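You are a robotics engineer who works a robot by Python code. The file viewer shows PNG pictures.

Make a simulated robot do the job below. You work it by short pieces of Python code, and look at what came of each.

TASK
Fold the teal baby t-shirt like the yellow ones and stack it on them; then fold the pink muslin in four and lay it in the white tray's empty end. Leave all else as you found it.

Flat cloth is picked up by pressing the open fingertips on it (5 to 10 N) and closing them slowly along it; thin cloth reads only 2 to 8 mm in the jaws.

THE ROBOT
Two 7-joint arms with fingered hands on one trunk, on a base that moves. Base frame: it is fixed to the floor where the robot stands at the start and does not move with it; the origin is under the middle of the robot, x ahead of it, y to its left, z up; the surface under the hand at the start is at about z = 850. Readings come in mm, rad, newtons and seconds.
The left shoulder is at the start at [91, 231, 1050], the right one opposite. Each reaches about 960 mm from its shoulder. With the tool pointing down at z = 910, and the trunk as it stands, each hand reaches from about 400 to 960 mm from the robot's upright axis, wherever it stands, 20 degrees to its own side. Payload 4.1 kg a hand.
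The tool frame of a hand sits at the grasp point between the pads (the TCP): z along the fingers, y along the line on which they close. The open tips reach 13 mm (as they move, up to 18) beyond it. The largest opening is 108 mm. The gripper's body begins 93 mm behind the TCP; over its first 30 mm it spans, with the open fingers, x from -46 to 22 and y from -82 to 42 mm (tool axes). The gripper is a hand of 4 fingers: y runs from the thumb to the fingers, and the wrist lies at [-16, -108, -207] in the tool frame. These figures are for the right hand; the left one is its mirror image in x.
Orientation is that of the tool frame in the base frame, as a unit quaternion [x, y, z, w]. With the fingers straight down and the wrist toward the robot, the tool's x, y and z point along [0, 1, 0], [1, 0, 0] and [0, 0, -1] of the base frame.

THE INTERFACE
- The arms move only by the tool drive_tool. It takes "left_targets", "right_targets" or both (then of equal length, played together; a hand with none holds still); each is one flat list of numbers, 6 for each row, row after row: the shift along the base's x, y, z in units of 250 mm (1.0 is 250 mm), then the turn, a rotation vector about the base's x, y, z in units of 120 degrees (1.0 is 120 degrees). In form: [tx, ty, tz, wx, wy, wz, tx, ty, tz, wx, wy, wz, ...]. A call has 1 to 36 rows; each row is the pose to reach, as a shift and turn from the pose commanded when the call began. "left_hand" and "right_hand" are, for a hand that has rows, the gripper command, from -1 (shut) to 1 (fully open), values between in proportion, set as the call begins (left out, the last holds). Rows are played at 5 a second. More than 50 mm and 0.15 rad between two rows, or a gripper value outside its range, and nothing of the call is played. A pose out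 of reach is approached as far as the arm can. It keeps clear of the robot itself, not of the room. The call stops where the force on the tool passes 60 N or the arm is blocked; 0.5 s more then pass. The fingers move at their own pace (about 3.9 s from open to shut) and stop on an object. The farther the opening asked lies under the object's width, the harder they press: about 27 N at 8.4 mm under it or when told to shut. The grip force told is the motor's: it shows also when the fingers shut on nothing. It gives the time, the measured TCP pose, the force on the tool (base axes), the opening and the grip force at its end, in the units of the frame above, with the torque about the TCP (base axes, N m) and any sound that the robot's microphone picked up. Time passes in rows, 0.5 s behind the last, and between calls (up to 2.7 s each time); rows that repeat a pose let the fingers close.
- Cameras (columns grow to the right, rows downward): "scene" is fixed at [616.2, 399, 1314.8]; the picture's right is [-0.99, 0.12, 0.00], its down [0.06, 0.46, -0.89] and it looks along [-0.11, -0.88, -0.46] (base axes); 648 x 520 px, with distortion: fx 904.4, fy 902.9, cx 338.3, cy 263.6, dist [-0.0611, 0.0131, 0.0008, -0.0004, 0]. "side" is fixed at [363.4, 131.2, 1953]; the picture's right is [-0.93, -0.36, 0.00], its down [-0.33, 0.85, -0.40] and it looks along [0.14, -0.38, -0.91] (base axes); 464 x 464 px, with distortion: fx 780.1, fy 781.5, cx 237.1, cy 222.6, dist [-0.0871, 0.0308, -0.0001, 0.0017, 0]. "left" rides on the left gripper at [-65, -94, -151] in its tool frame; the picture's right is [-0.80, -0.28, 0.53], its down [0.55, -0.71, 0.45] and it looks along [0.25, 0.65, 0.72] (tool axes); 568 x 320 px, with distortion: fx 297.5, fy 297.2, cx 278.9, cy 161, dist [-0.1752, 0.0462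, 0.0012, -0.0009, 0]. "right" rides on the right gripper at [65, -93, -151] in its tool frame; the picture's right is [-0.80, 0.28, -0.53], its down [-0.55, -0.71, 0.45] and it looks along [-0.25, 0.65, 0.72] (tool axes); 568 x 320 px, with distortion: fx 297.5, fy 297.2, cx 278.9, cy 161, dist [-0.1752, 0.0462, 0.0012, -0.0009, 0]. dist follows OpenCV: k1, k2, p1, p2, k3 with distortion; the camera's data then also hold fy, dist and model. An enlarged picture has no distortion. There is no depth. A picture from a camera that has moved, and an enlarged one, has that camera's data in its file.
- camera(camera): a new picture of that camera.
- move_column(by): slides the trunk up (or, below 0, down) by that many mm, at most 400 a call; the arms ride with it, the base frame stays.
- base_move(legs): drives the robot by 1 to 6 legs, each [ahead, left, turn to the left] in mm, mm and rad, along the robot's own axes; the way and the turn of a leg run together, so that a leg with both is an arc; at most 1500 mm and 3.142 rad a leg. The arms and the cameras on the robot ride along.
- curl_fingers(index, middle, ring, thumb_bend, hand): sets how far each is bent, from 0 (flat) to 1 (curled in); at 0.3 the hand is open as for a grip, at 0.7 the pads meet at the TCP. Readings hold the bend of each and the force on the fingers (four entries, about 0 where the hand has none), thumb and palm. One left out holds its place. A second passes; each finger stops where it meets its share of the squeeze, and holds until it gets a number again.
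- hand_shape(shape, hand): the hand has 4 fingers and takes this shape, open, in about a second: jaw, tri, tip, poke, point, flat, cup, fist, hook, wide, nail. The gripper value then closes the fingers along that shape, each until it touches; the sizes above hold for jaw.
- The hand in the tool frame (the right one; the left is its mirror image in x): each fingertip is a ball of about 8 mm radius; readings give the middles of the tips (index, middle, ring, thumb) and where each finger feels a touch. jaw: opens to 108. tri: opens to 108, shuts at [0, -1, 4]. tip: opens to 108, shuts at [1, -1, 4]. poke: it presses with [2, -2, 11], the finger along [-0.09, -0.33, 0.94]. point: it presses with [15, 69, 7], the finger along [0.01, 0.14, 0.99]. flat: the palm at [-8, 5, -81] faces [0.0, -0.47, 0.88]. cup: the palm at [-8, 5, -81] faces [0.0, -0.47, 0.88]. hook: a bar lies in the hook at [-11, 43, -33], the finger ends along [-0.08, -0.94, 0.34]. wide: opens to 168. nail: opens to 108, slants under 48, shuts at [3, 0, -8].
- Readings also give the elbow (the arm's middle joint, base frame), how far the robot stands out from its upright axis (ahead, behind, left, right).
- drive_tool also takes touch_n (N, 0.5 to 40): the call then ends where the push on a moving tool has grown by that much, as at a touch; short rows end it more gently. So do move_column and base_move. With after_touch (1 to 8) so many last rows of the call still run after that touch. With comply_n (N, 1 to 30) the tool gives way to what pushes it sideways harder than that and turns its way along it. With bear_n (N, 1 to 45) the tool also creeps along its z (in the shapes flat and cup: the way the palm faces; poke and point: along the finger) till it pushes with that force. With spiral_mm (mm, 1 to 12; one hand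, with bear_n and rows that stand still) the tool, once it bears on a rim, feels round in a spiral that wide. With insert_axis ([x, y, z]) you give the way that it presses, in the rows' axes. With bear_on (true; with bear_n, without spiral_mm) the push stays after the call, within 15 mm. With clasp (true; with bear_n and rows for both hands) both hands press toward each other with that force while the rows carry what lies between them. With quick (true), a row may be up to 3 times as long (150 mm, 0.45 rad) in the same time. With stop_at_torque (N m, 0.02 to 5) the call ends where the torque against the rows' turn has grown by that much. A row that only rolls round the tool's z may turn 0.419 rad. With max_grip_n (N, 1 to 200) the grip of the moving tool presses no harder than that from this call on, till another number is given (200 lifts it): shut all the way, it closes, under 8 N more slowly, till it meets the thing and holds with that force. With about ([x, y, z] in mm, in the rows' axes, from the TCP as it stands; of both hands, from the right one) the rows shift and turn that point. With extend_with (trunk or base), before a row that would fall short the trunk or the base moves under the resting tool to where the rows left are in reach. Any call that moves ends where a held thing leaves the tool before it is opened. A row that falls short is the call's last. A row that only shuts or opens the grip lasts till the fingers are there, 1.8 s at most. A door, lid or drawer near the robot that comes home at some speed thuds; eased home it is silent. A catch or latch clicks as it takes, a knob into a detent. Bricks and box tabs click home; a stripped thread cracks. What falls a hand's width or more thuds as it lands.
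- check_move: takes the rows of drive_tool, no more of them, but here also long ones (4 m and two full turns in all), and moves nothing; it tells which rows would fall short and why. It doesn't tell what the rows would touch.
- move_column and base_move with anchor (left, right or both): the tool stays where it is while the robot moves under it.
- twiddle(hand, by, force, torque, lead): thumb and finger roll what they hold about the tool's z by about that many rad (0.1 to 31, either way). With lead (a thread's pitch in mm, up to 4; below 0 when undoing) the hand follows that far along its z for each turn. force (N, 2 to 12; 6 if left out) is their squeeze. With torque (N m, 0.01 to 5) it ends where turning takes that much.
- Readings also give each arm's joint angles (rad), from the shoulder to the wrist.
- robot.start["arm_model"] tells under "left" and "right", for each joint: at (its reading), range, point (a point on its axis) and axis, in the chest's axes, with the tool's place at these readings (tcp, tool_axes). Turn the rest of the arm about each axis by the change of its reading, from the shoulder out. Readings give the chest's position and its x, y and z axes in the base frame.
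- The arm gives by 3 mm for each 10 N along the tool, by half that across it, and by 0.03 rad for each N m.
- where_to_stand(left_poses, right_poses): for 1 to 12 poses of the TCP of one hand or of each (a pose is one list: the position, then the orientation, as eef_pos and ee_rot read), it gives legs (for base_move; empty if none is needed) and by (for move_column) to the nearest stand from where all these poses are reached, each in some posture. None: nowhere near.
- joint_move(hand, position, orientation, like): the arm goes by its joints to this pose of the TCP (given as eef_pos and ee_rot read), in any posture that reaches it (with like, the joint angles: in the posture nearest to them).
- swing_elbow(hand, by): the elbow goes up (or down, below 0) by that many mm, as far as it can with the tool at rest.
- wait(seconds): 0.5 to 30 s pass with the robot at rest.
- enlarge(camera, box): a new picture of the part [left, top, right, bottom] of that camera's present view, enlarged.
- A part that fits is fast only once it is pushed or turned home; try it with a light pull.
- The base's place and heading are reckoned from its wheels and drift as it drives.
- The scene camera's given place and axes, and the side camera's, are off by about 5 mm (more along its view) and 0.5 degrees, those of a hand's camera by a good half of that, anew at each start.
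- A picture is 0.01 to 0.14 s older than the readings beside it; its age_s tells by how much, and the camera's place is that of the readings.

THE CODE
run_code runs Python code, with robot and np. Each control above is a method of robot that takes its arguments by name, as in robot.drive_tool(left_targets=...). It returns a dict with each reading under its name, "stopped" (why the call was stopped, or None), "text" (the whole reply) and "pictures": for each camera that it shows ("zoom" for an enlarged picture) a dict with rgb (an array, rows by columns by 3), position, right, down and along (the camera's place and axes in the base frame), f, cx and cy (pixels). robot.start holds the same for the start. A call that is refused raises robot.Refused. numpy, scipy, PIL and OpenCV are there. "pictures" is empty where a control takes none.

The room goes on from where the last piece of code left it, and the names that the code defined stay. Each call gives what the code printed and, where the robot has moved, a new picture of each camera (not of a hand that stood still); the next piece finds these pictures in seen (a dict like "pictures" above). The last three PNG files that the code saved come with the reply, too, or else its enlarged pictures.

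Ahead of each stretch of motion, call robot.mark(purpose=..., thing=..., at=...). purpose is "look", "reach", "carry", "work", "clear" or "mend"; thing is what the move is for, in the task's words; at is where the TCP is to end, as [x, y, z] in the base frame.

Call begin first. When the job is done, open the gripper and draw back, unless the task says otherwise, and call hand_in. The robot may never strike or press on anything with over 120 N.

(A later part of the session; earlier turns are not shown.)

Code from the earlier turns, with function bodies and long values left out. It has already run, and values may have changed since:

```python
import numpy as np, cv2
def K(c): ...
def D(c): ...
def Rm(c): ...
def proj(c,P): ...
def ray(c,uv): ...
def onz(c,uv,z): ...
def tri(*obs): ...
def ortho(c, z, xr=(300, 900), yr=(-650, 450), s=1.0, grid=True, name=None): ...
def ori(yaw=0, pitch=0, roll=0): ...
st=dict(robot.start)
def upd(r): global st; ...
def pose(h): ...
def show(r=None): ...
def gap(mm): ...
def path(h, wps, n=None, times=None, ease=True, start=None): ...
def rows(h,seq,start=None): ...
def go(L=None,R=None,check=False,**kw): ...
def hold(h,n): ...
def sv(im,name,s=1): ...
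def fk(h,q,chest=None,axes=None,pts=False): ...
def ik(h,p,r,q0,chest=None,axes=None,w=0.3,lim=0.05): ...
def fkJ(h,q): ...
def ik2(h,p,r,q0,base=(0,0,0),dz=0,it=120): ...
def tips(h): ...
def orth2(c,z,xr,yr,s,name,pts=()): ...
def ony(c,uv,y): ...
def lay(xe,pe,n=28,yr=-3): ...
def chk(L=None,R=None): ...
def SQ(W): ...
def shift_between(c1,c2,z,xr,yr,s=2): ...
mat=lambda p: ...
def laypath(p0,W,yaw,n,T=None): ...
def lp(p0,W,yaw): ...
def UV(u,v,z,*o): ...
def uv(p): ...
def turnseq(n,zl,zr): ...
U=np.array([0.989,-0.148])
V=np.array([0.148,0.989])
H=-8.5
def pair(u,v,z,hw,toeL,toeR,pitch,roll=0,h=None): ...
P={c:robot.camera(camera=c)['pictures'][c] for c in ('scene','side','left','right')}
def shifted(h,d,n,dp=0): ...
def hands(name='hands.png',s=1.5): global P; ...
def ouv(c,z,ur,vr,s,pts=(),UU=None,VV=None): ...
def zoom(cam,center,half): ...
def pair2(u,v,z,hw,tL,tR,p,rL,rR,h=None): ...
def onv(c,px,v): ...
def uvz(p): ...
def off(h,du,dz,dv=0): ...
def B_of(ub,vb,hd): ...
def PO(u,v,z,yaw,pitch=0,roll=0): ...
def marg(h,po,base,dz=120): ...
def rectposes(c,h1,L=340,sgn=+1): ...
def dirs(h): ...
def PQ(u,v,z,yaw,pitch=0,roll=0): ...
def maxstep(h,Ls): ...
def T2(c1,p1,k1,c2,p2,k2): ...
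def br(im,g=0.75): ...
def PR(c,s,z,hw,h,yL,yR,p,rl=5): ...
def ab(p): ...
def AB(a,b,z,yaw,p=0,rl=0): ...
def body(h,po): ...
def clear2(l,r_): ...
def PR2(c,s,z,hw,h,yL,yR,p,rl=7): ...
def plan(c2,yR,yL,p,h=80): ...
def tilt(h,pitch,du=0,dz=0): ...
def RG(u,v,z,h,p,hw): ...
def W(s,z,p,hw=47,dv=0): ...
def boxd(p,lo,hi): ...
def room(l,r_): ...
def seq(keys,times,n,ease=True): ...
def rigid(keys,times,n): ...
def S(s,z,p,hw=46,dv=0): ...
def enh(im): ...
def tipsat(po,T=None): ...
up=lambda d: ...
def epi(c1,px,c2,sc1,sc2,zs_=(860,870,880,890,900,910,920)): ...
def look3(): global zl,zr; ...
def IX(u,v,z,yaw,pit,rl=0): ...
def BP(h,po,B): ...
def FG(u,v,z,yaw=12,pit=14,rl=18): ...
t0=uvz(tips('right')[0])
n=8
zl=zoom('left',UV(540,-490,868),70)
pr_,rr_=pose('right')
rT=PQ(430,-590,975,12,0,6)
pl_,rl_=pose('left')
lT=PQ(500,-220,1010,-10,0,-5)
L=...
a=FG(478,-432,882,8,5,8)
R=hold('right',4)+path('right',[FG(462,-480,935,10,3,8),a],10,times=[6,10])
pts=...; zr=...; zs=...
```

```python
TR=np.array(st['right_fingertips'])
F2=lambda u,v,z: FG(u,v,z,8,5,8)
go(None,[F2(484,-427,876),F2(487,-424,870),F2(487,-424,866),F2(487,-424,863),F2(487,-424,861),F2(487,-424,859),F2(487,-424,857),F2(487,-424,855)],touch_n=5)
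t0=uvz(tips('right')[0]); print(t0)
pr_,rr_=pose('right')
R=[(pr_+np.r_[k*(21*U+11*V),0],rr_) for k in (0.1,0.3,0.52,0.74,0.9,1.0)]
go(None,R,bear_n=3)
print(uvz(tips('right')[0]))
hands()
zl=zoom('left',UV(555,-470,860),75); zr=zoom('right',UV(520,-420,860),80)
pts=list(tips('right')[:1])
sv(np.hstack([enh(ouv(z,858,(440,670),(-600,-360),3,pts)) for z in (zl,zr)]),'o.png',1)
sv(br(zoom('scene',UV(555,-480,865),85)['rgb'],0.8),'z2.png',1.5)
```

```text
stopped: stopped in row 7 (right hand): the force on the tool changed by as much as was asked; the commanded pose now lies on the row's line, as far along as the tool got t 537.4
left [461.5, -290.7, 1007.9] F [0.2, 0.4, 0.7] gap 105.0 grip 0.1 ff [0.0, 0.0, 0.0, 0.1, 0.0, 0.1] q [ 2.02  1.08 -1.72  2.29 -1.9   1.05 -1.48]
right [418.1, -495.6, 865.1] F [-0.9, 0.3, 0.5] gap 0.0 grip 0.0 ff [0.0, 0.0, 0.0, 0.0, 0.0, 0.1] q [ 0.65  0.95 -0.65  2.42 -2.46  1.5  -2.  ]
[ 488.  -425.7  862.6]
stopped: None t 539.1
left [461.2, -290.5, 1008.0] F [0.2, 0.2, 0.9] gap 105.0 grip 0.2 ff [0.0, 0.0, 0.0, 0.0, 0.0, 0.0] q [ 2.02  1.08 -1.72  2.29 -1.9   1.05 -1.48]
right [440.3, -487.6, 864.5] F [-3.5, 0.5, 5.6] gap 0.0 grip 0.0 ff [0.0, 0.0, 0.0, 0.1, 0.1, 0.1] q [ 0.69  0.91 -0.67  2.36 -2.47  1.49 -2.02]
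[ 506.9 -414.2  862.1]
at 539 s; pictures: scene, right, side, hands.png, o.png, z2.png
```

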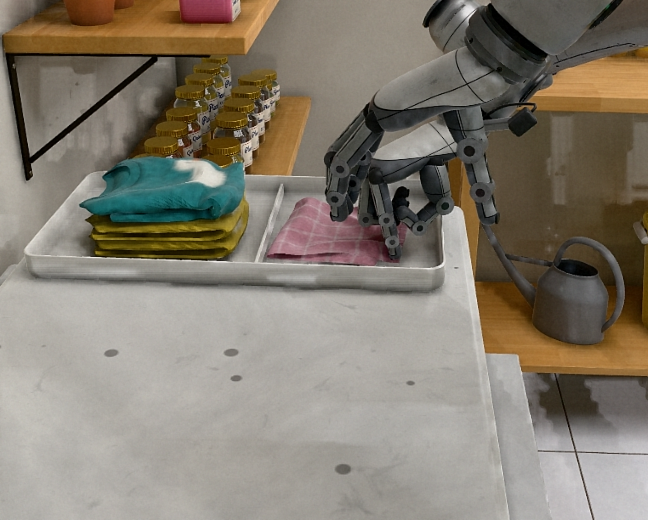

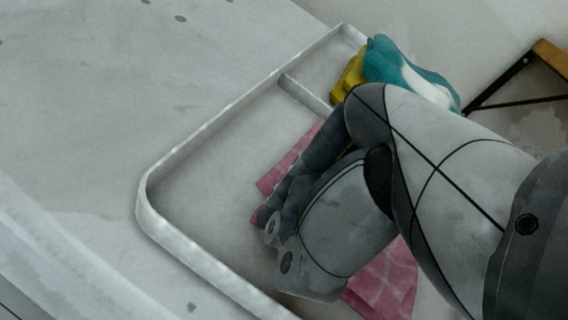

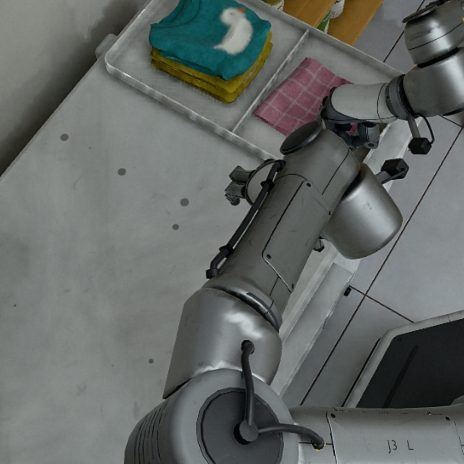

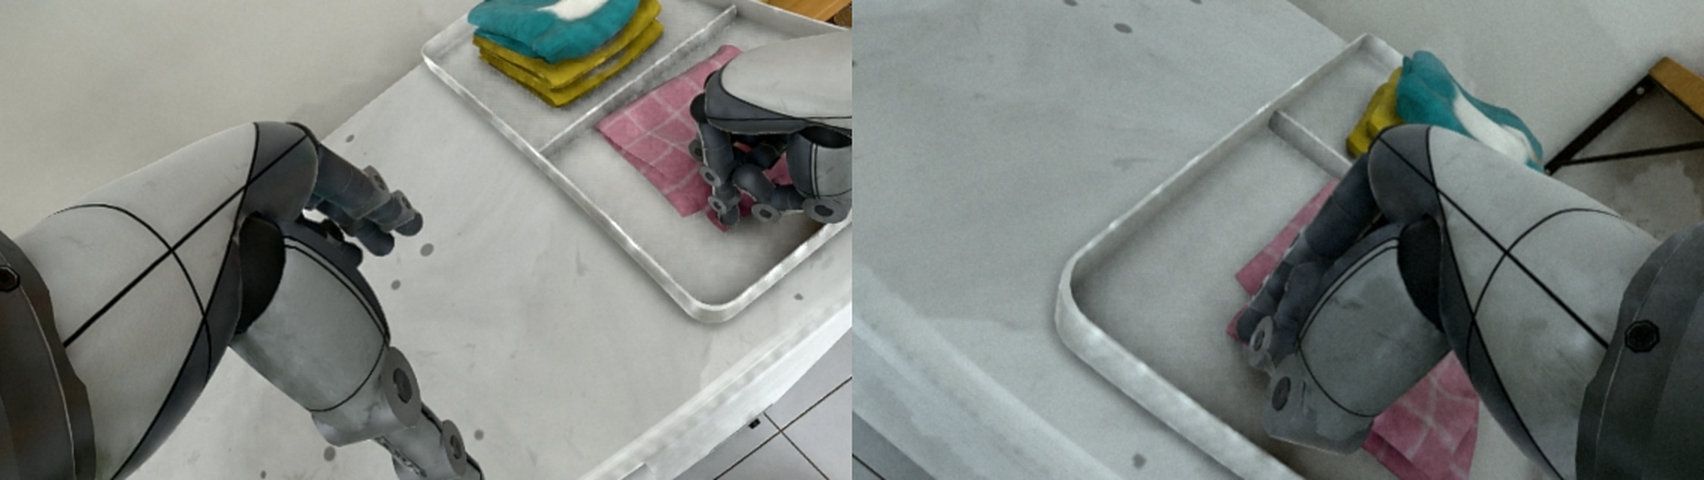

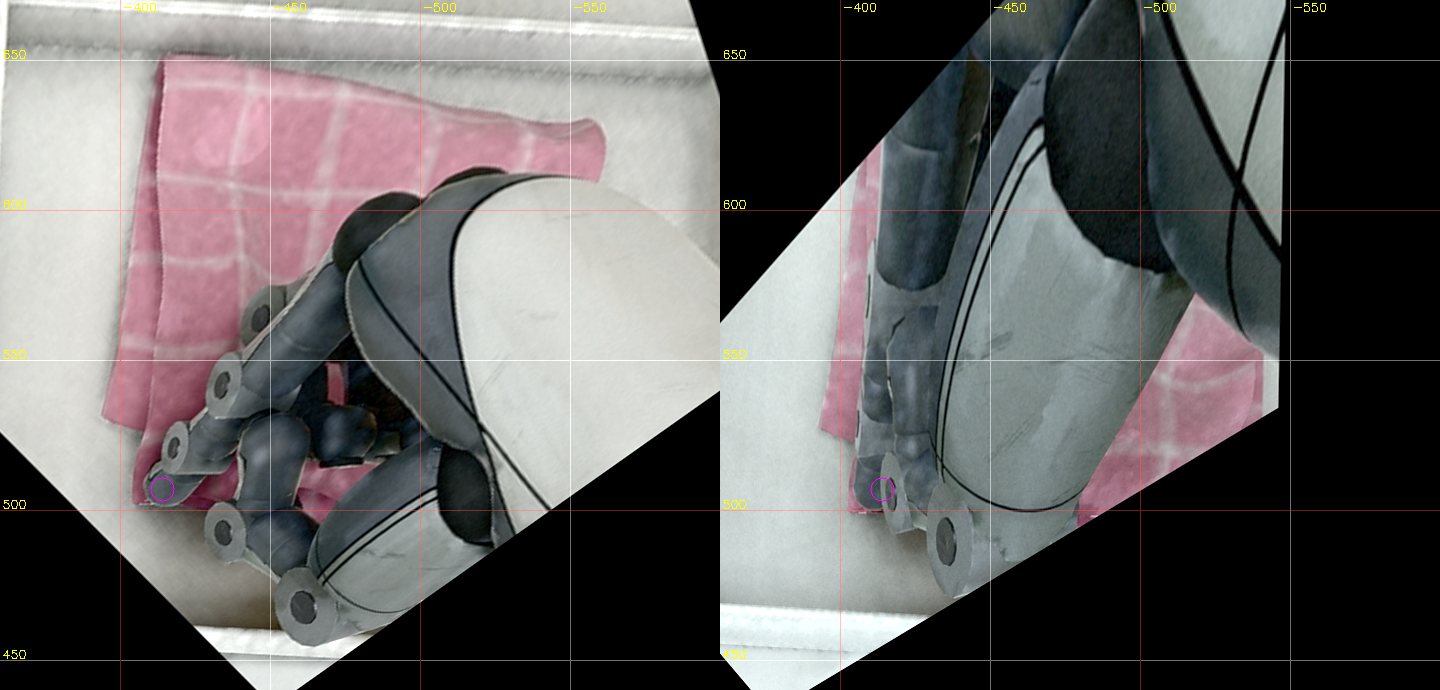

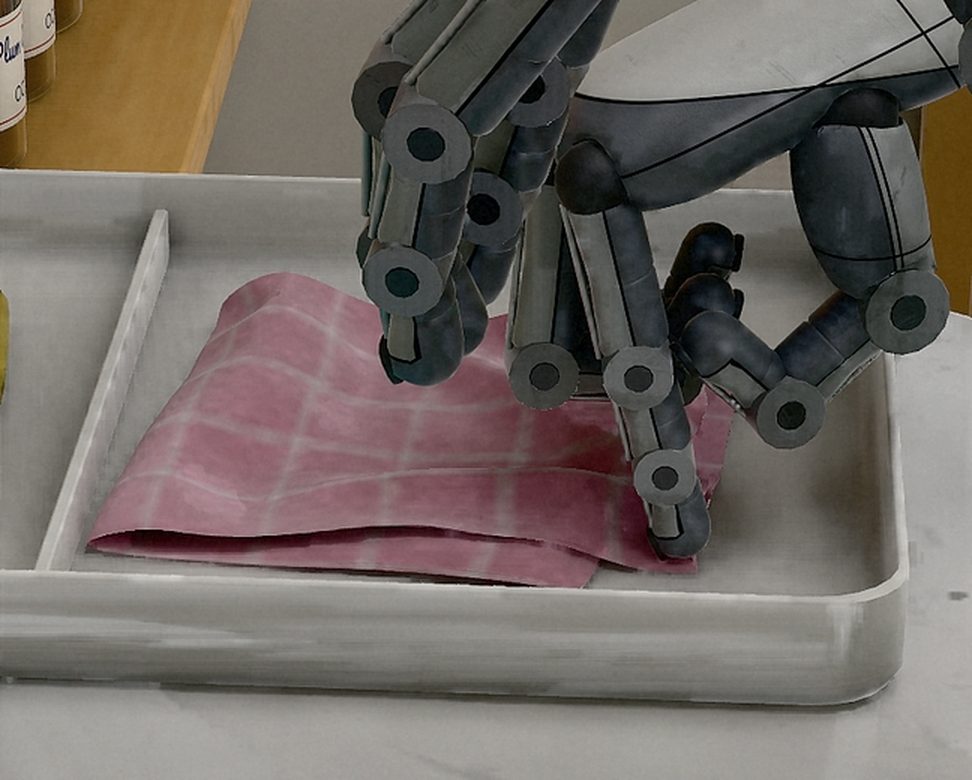

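```python
pr_,rr_=pose('right')
rT=PQ(420,-560,1000,8,0,4)
R=path('right',[(pr_+np.array([0,0,40]),rr_),rT],11,times=[3.5,11])
print(chk(None,R),maxstep('right',R))
robot.mark(purpose='clear',thing='pink muslin',at=[float(x) for x in rT[0]])
go(None,R)
hands()
zl=zoom('left',UV(565,-475,860),75); zr=zoom('right',UV(565,-475,860),85); zs=zoom('side',UV(565,-480,860),60)
sv(np.hstack([enh(ouv(z,858,(440,670),(-600,-370),2.7)) for z in (zl,zr,zs)]),'o.png',1)
sv(np.hstack([enh(zl['rgb']),enh(zr['rgb'])]),'z1.png',1.6)
sv(br(zoom('scene',UV(555,-480,865),85)['rgb'],0.8),'z2.png',1.5)
```

```text
every row is in reach (np.float64(35.2), 0.02)
stopped: None t 542.3
left [461.2, -291.2, 1008.1] F [0.2, 1.1, -0.2] gap 105.0 grip 0.0 ff [0.0, 0.1, 0.0, 0.0, 0.1, 0.0] q [ 2.02  1.08 -1.72  2.29 -1.9   1.05 -1.49]
right [331.7, -616.7, 996.9] F [0.0, -1.4, -0.4] gap 0.0 grip 0.0 ff [0.0, 0.0, 0.0, 0.0, 0.1, 0.0] q [ 0.48  1.51 -0.1   2.48 -1.78  1.37 -2.18]
at 542 s; pictures: scene, right, side, o.png, z1.png, z2.png
```

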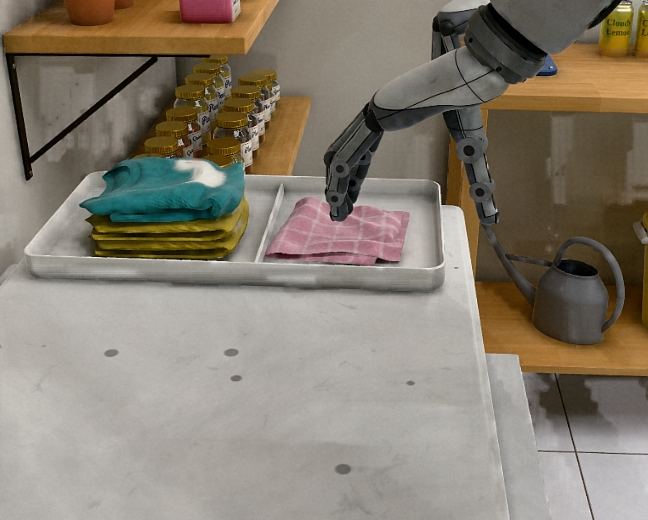

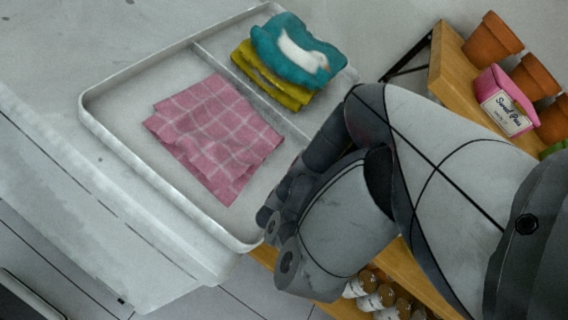

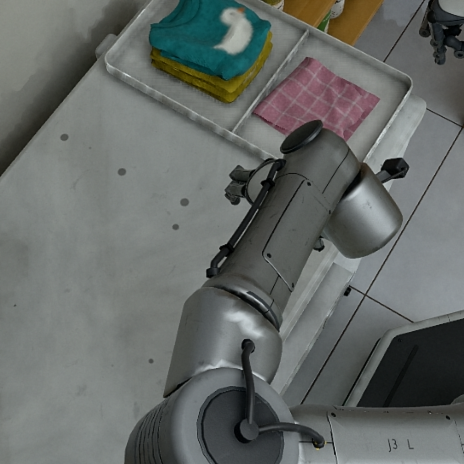

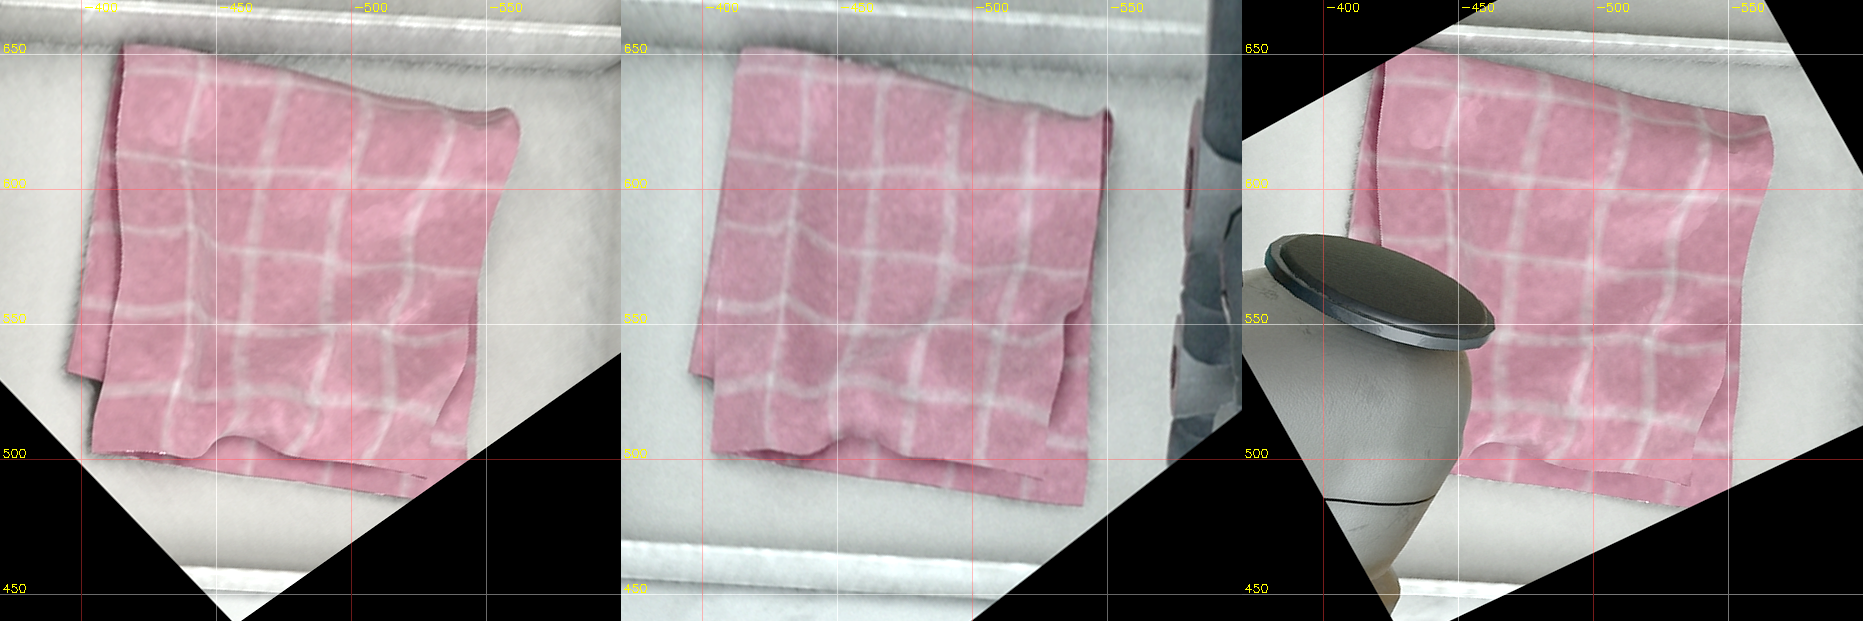

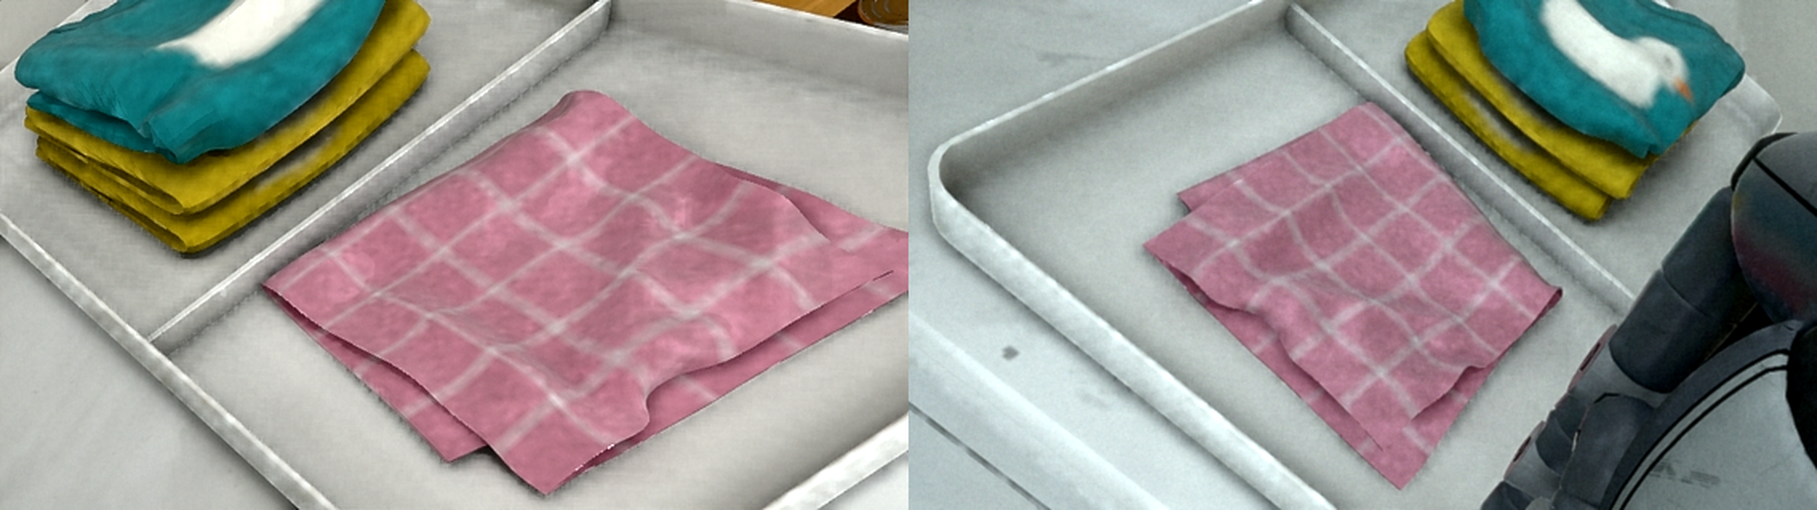

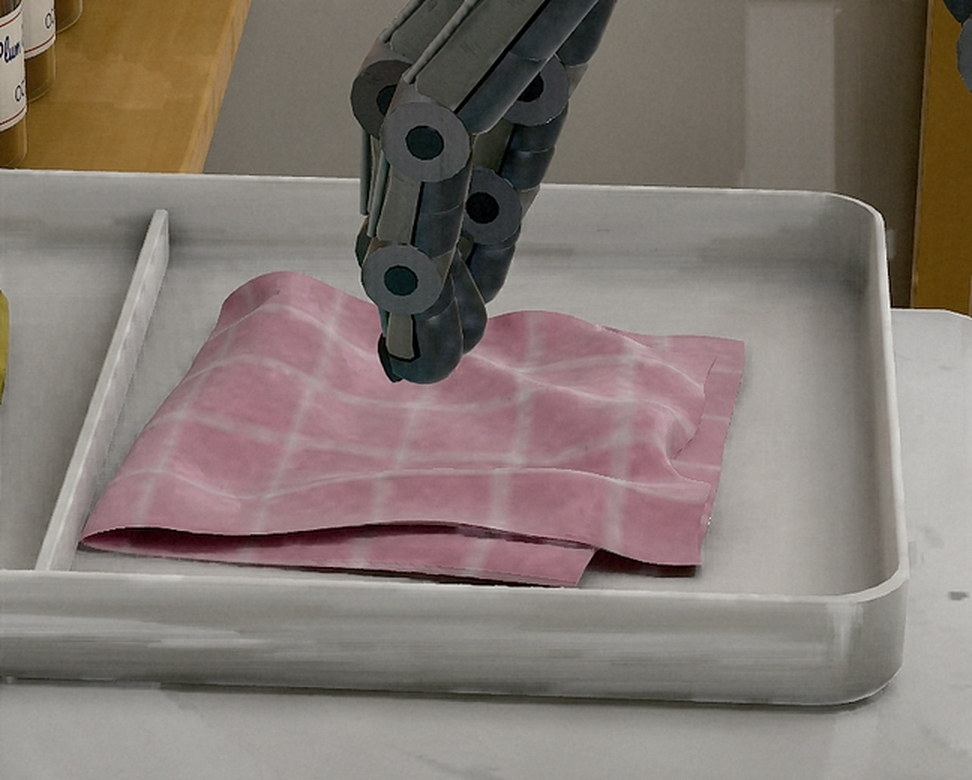

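```python
robot.mark(purpose='clear',thing='pink muslin',at=[float(x) for x in pose('right')[0]])
upd(robot.hand_shape(shape='jaw',hand='right')); show()
hands()
sv(br(zoom('scene',UV(775,-480,895),100)['rgb'],0.8),'a.png',1.4)
sv(br(zoom('side',UV(670,-480,870),150)['rgb'],0.8),'b.png',2)
```

```text
left [461.5, -291.2, 1008.0] F [0.1, 0.9, -0.3] gap 105.0 grip 0.0 ff [0.1, 0.0, 0.0, 0.1, 0.1, 0.0] q [ 2.02  1.08 -1.72  2.29 -1.9   1.05 -1.49]
right [332.1, -616.7, 996.6] F [0.0, -1.4, -0.3] gap 102.0 grip 0.0 ff [0.0, 0.0, 0.0, 0.1, 0.0, 0.0] q [ 0.48  1.51 -0.1   2.48 -1.78  1.37 -2.18]
at 543 s; pictures: scene, right, side, hands.png, a.png, b.png
```

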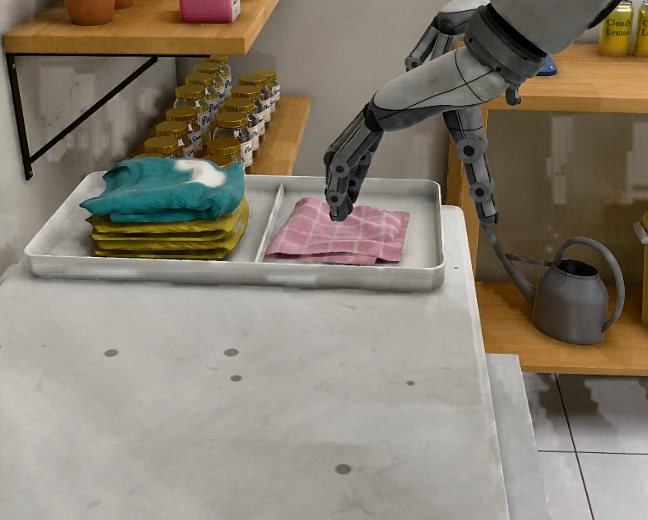

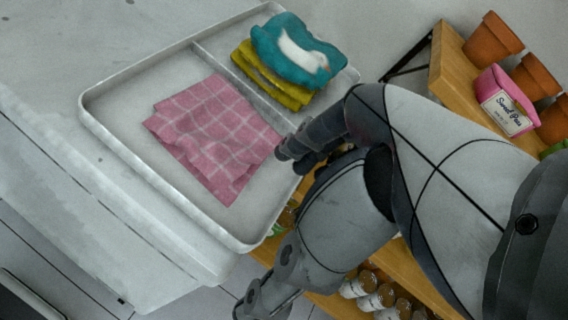

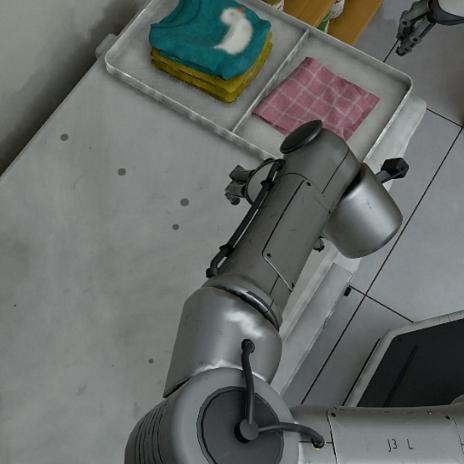

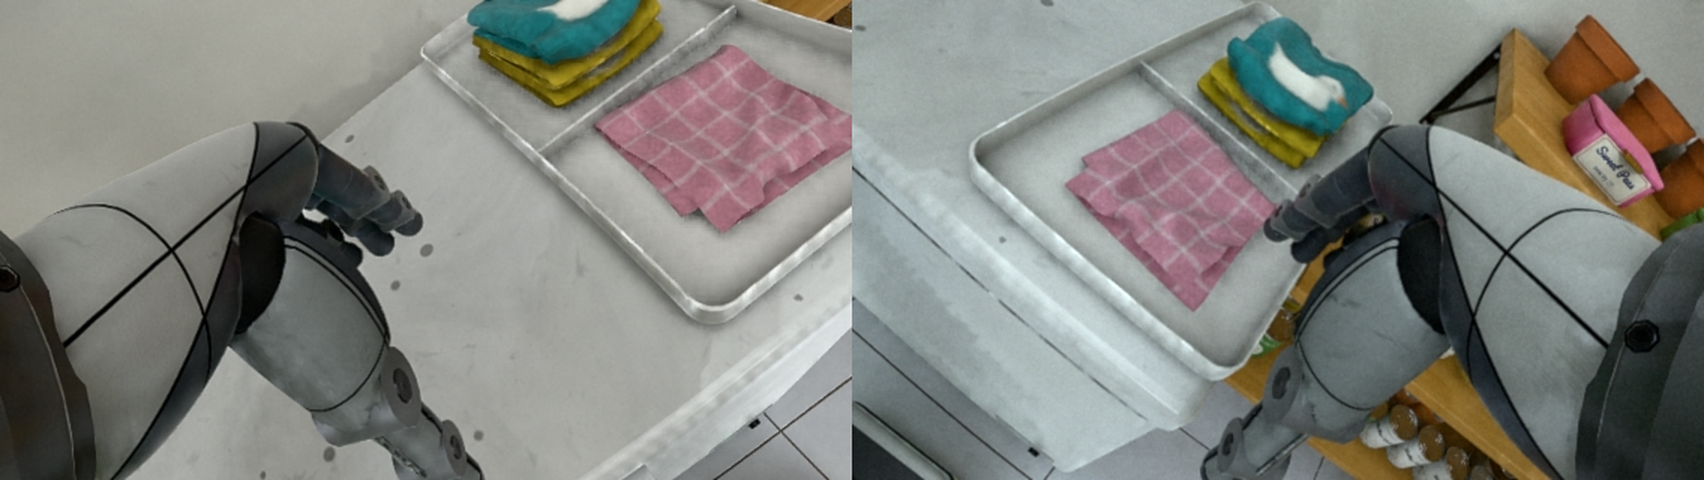

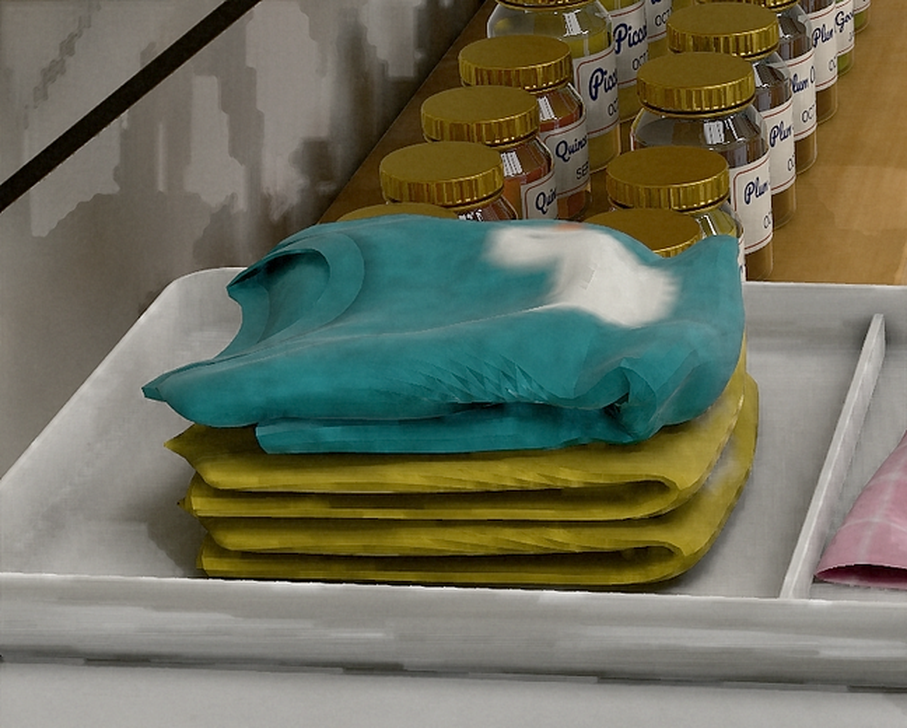

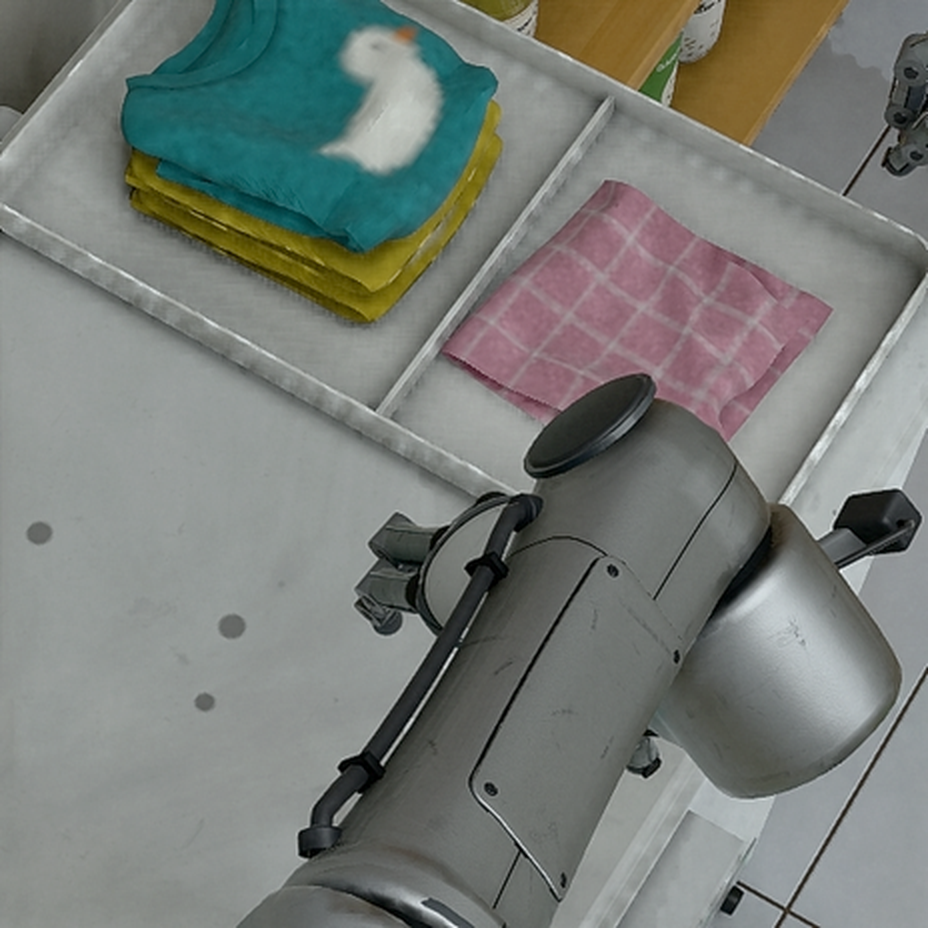

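Request:
hand_in()

```text
Handed in.
```

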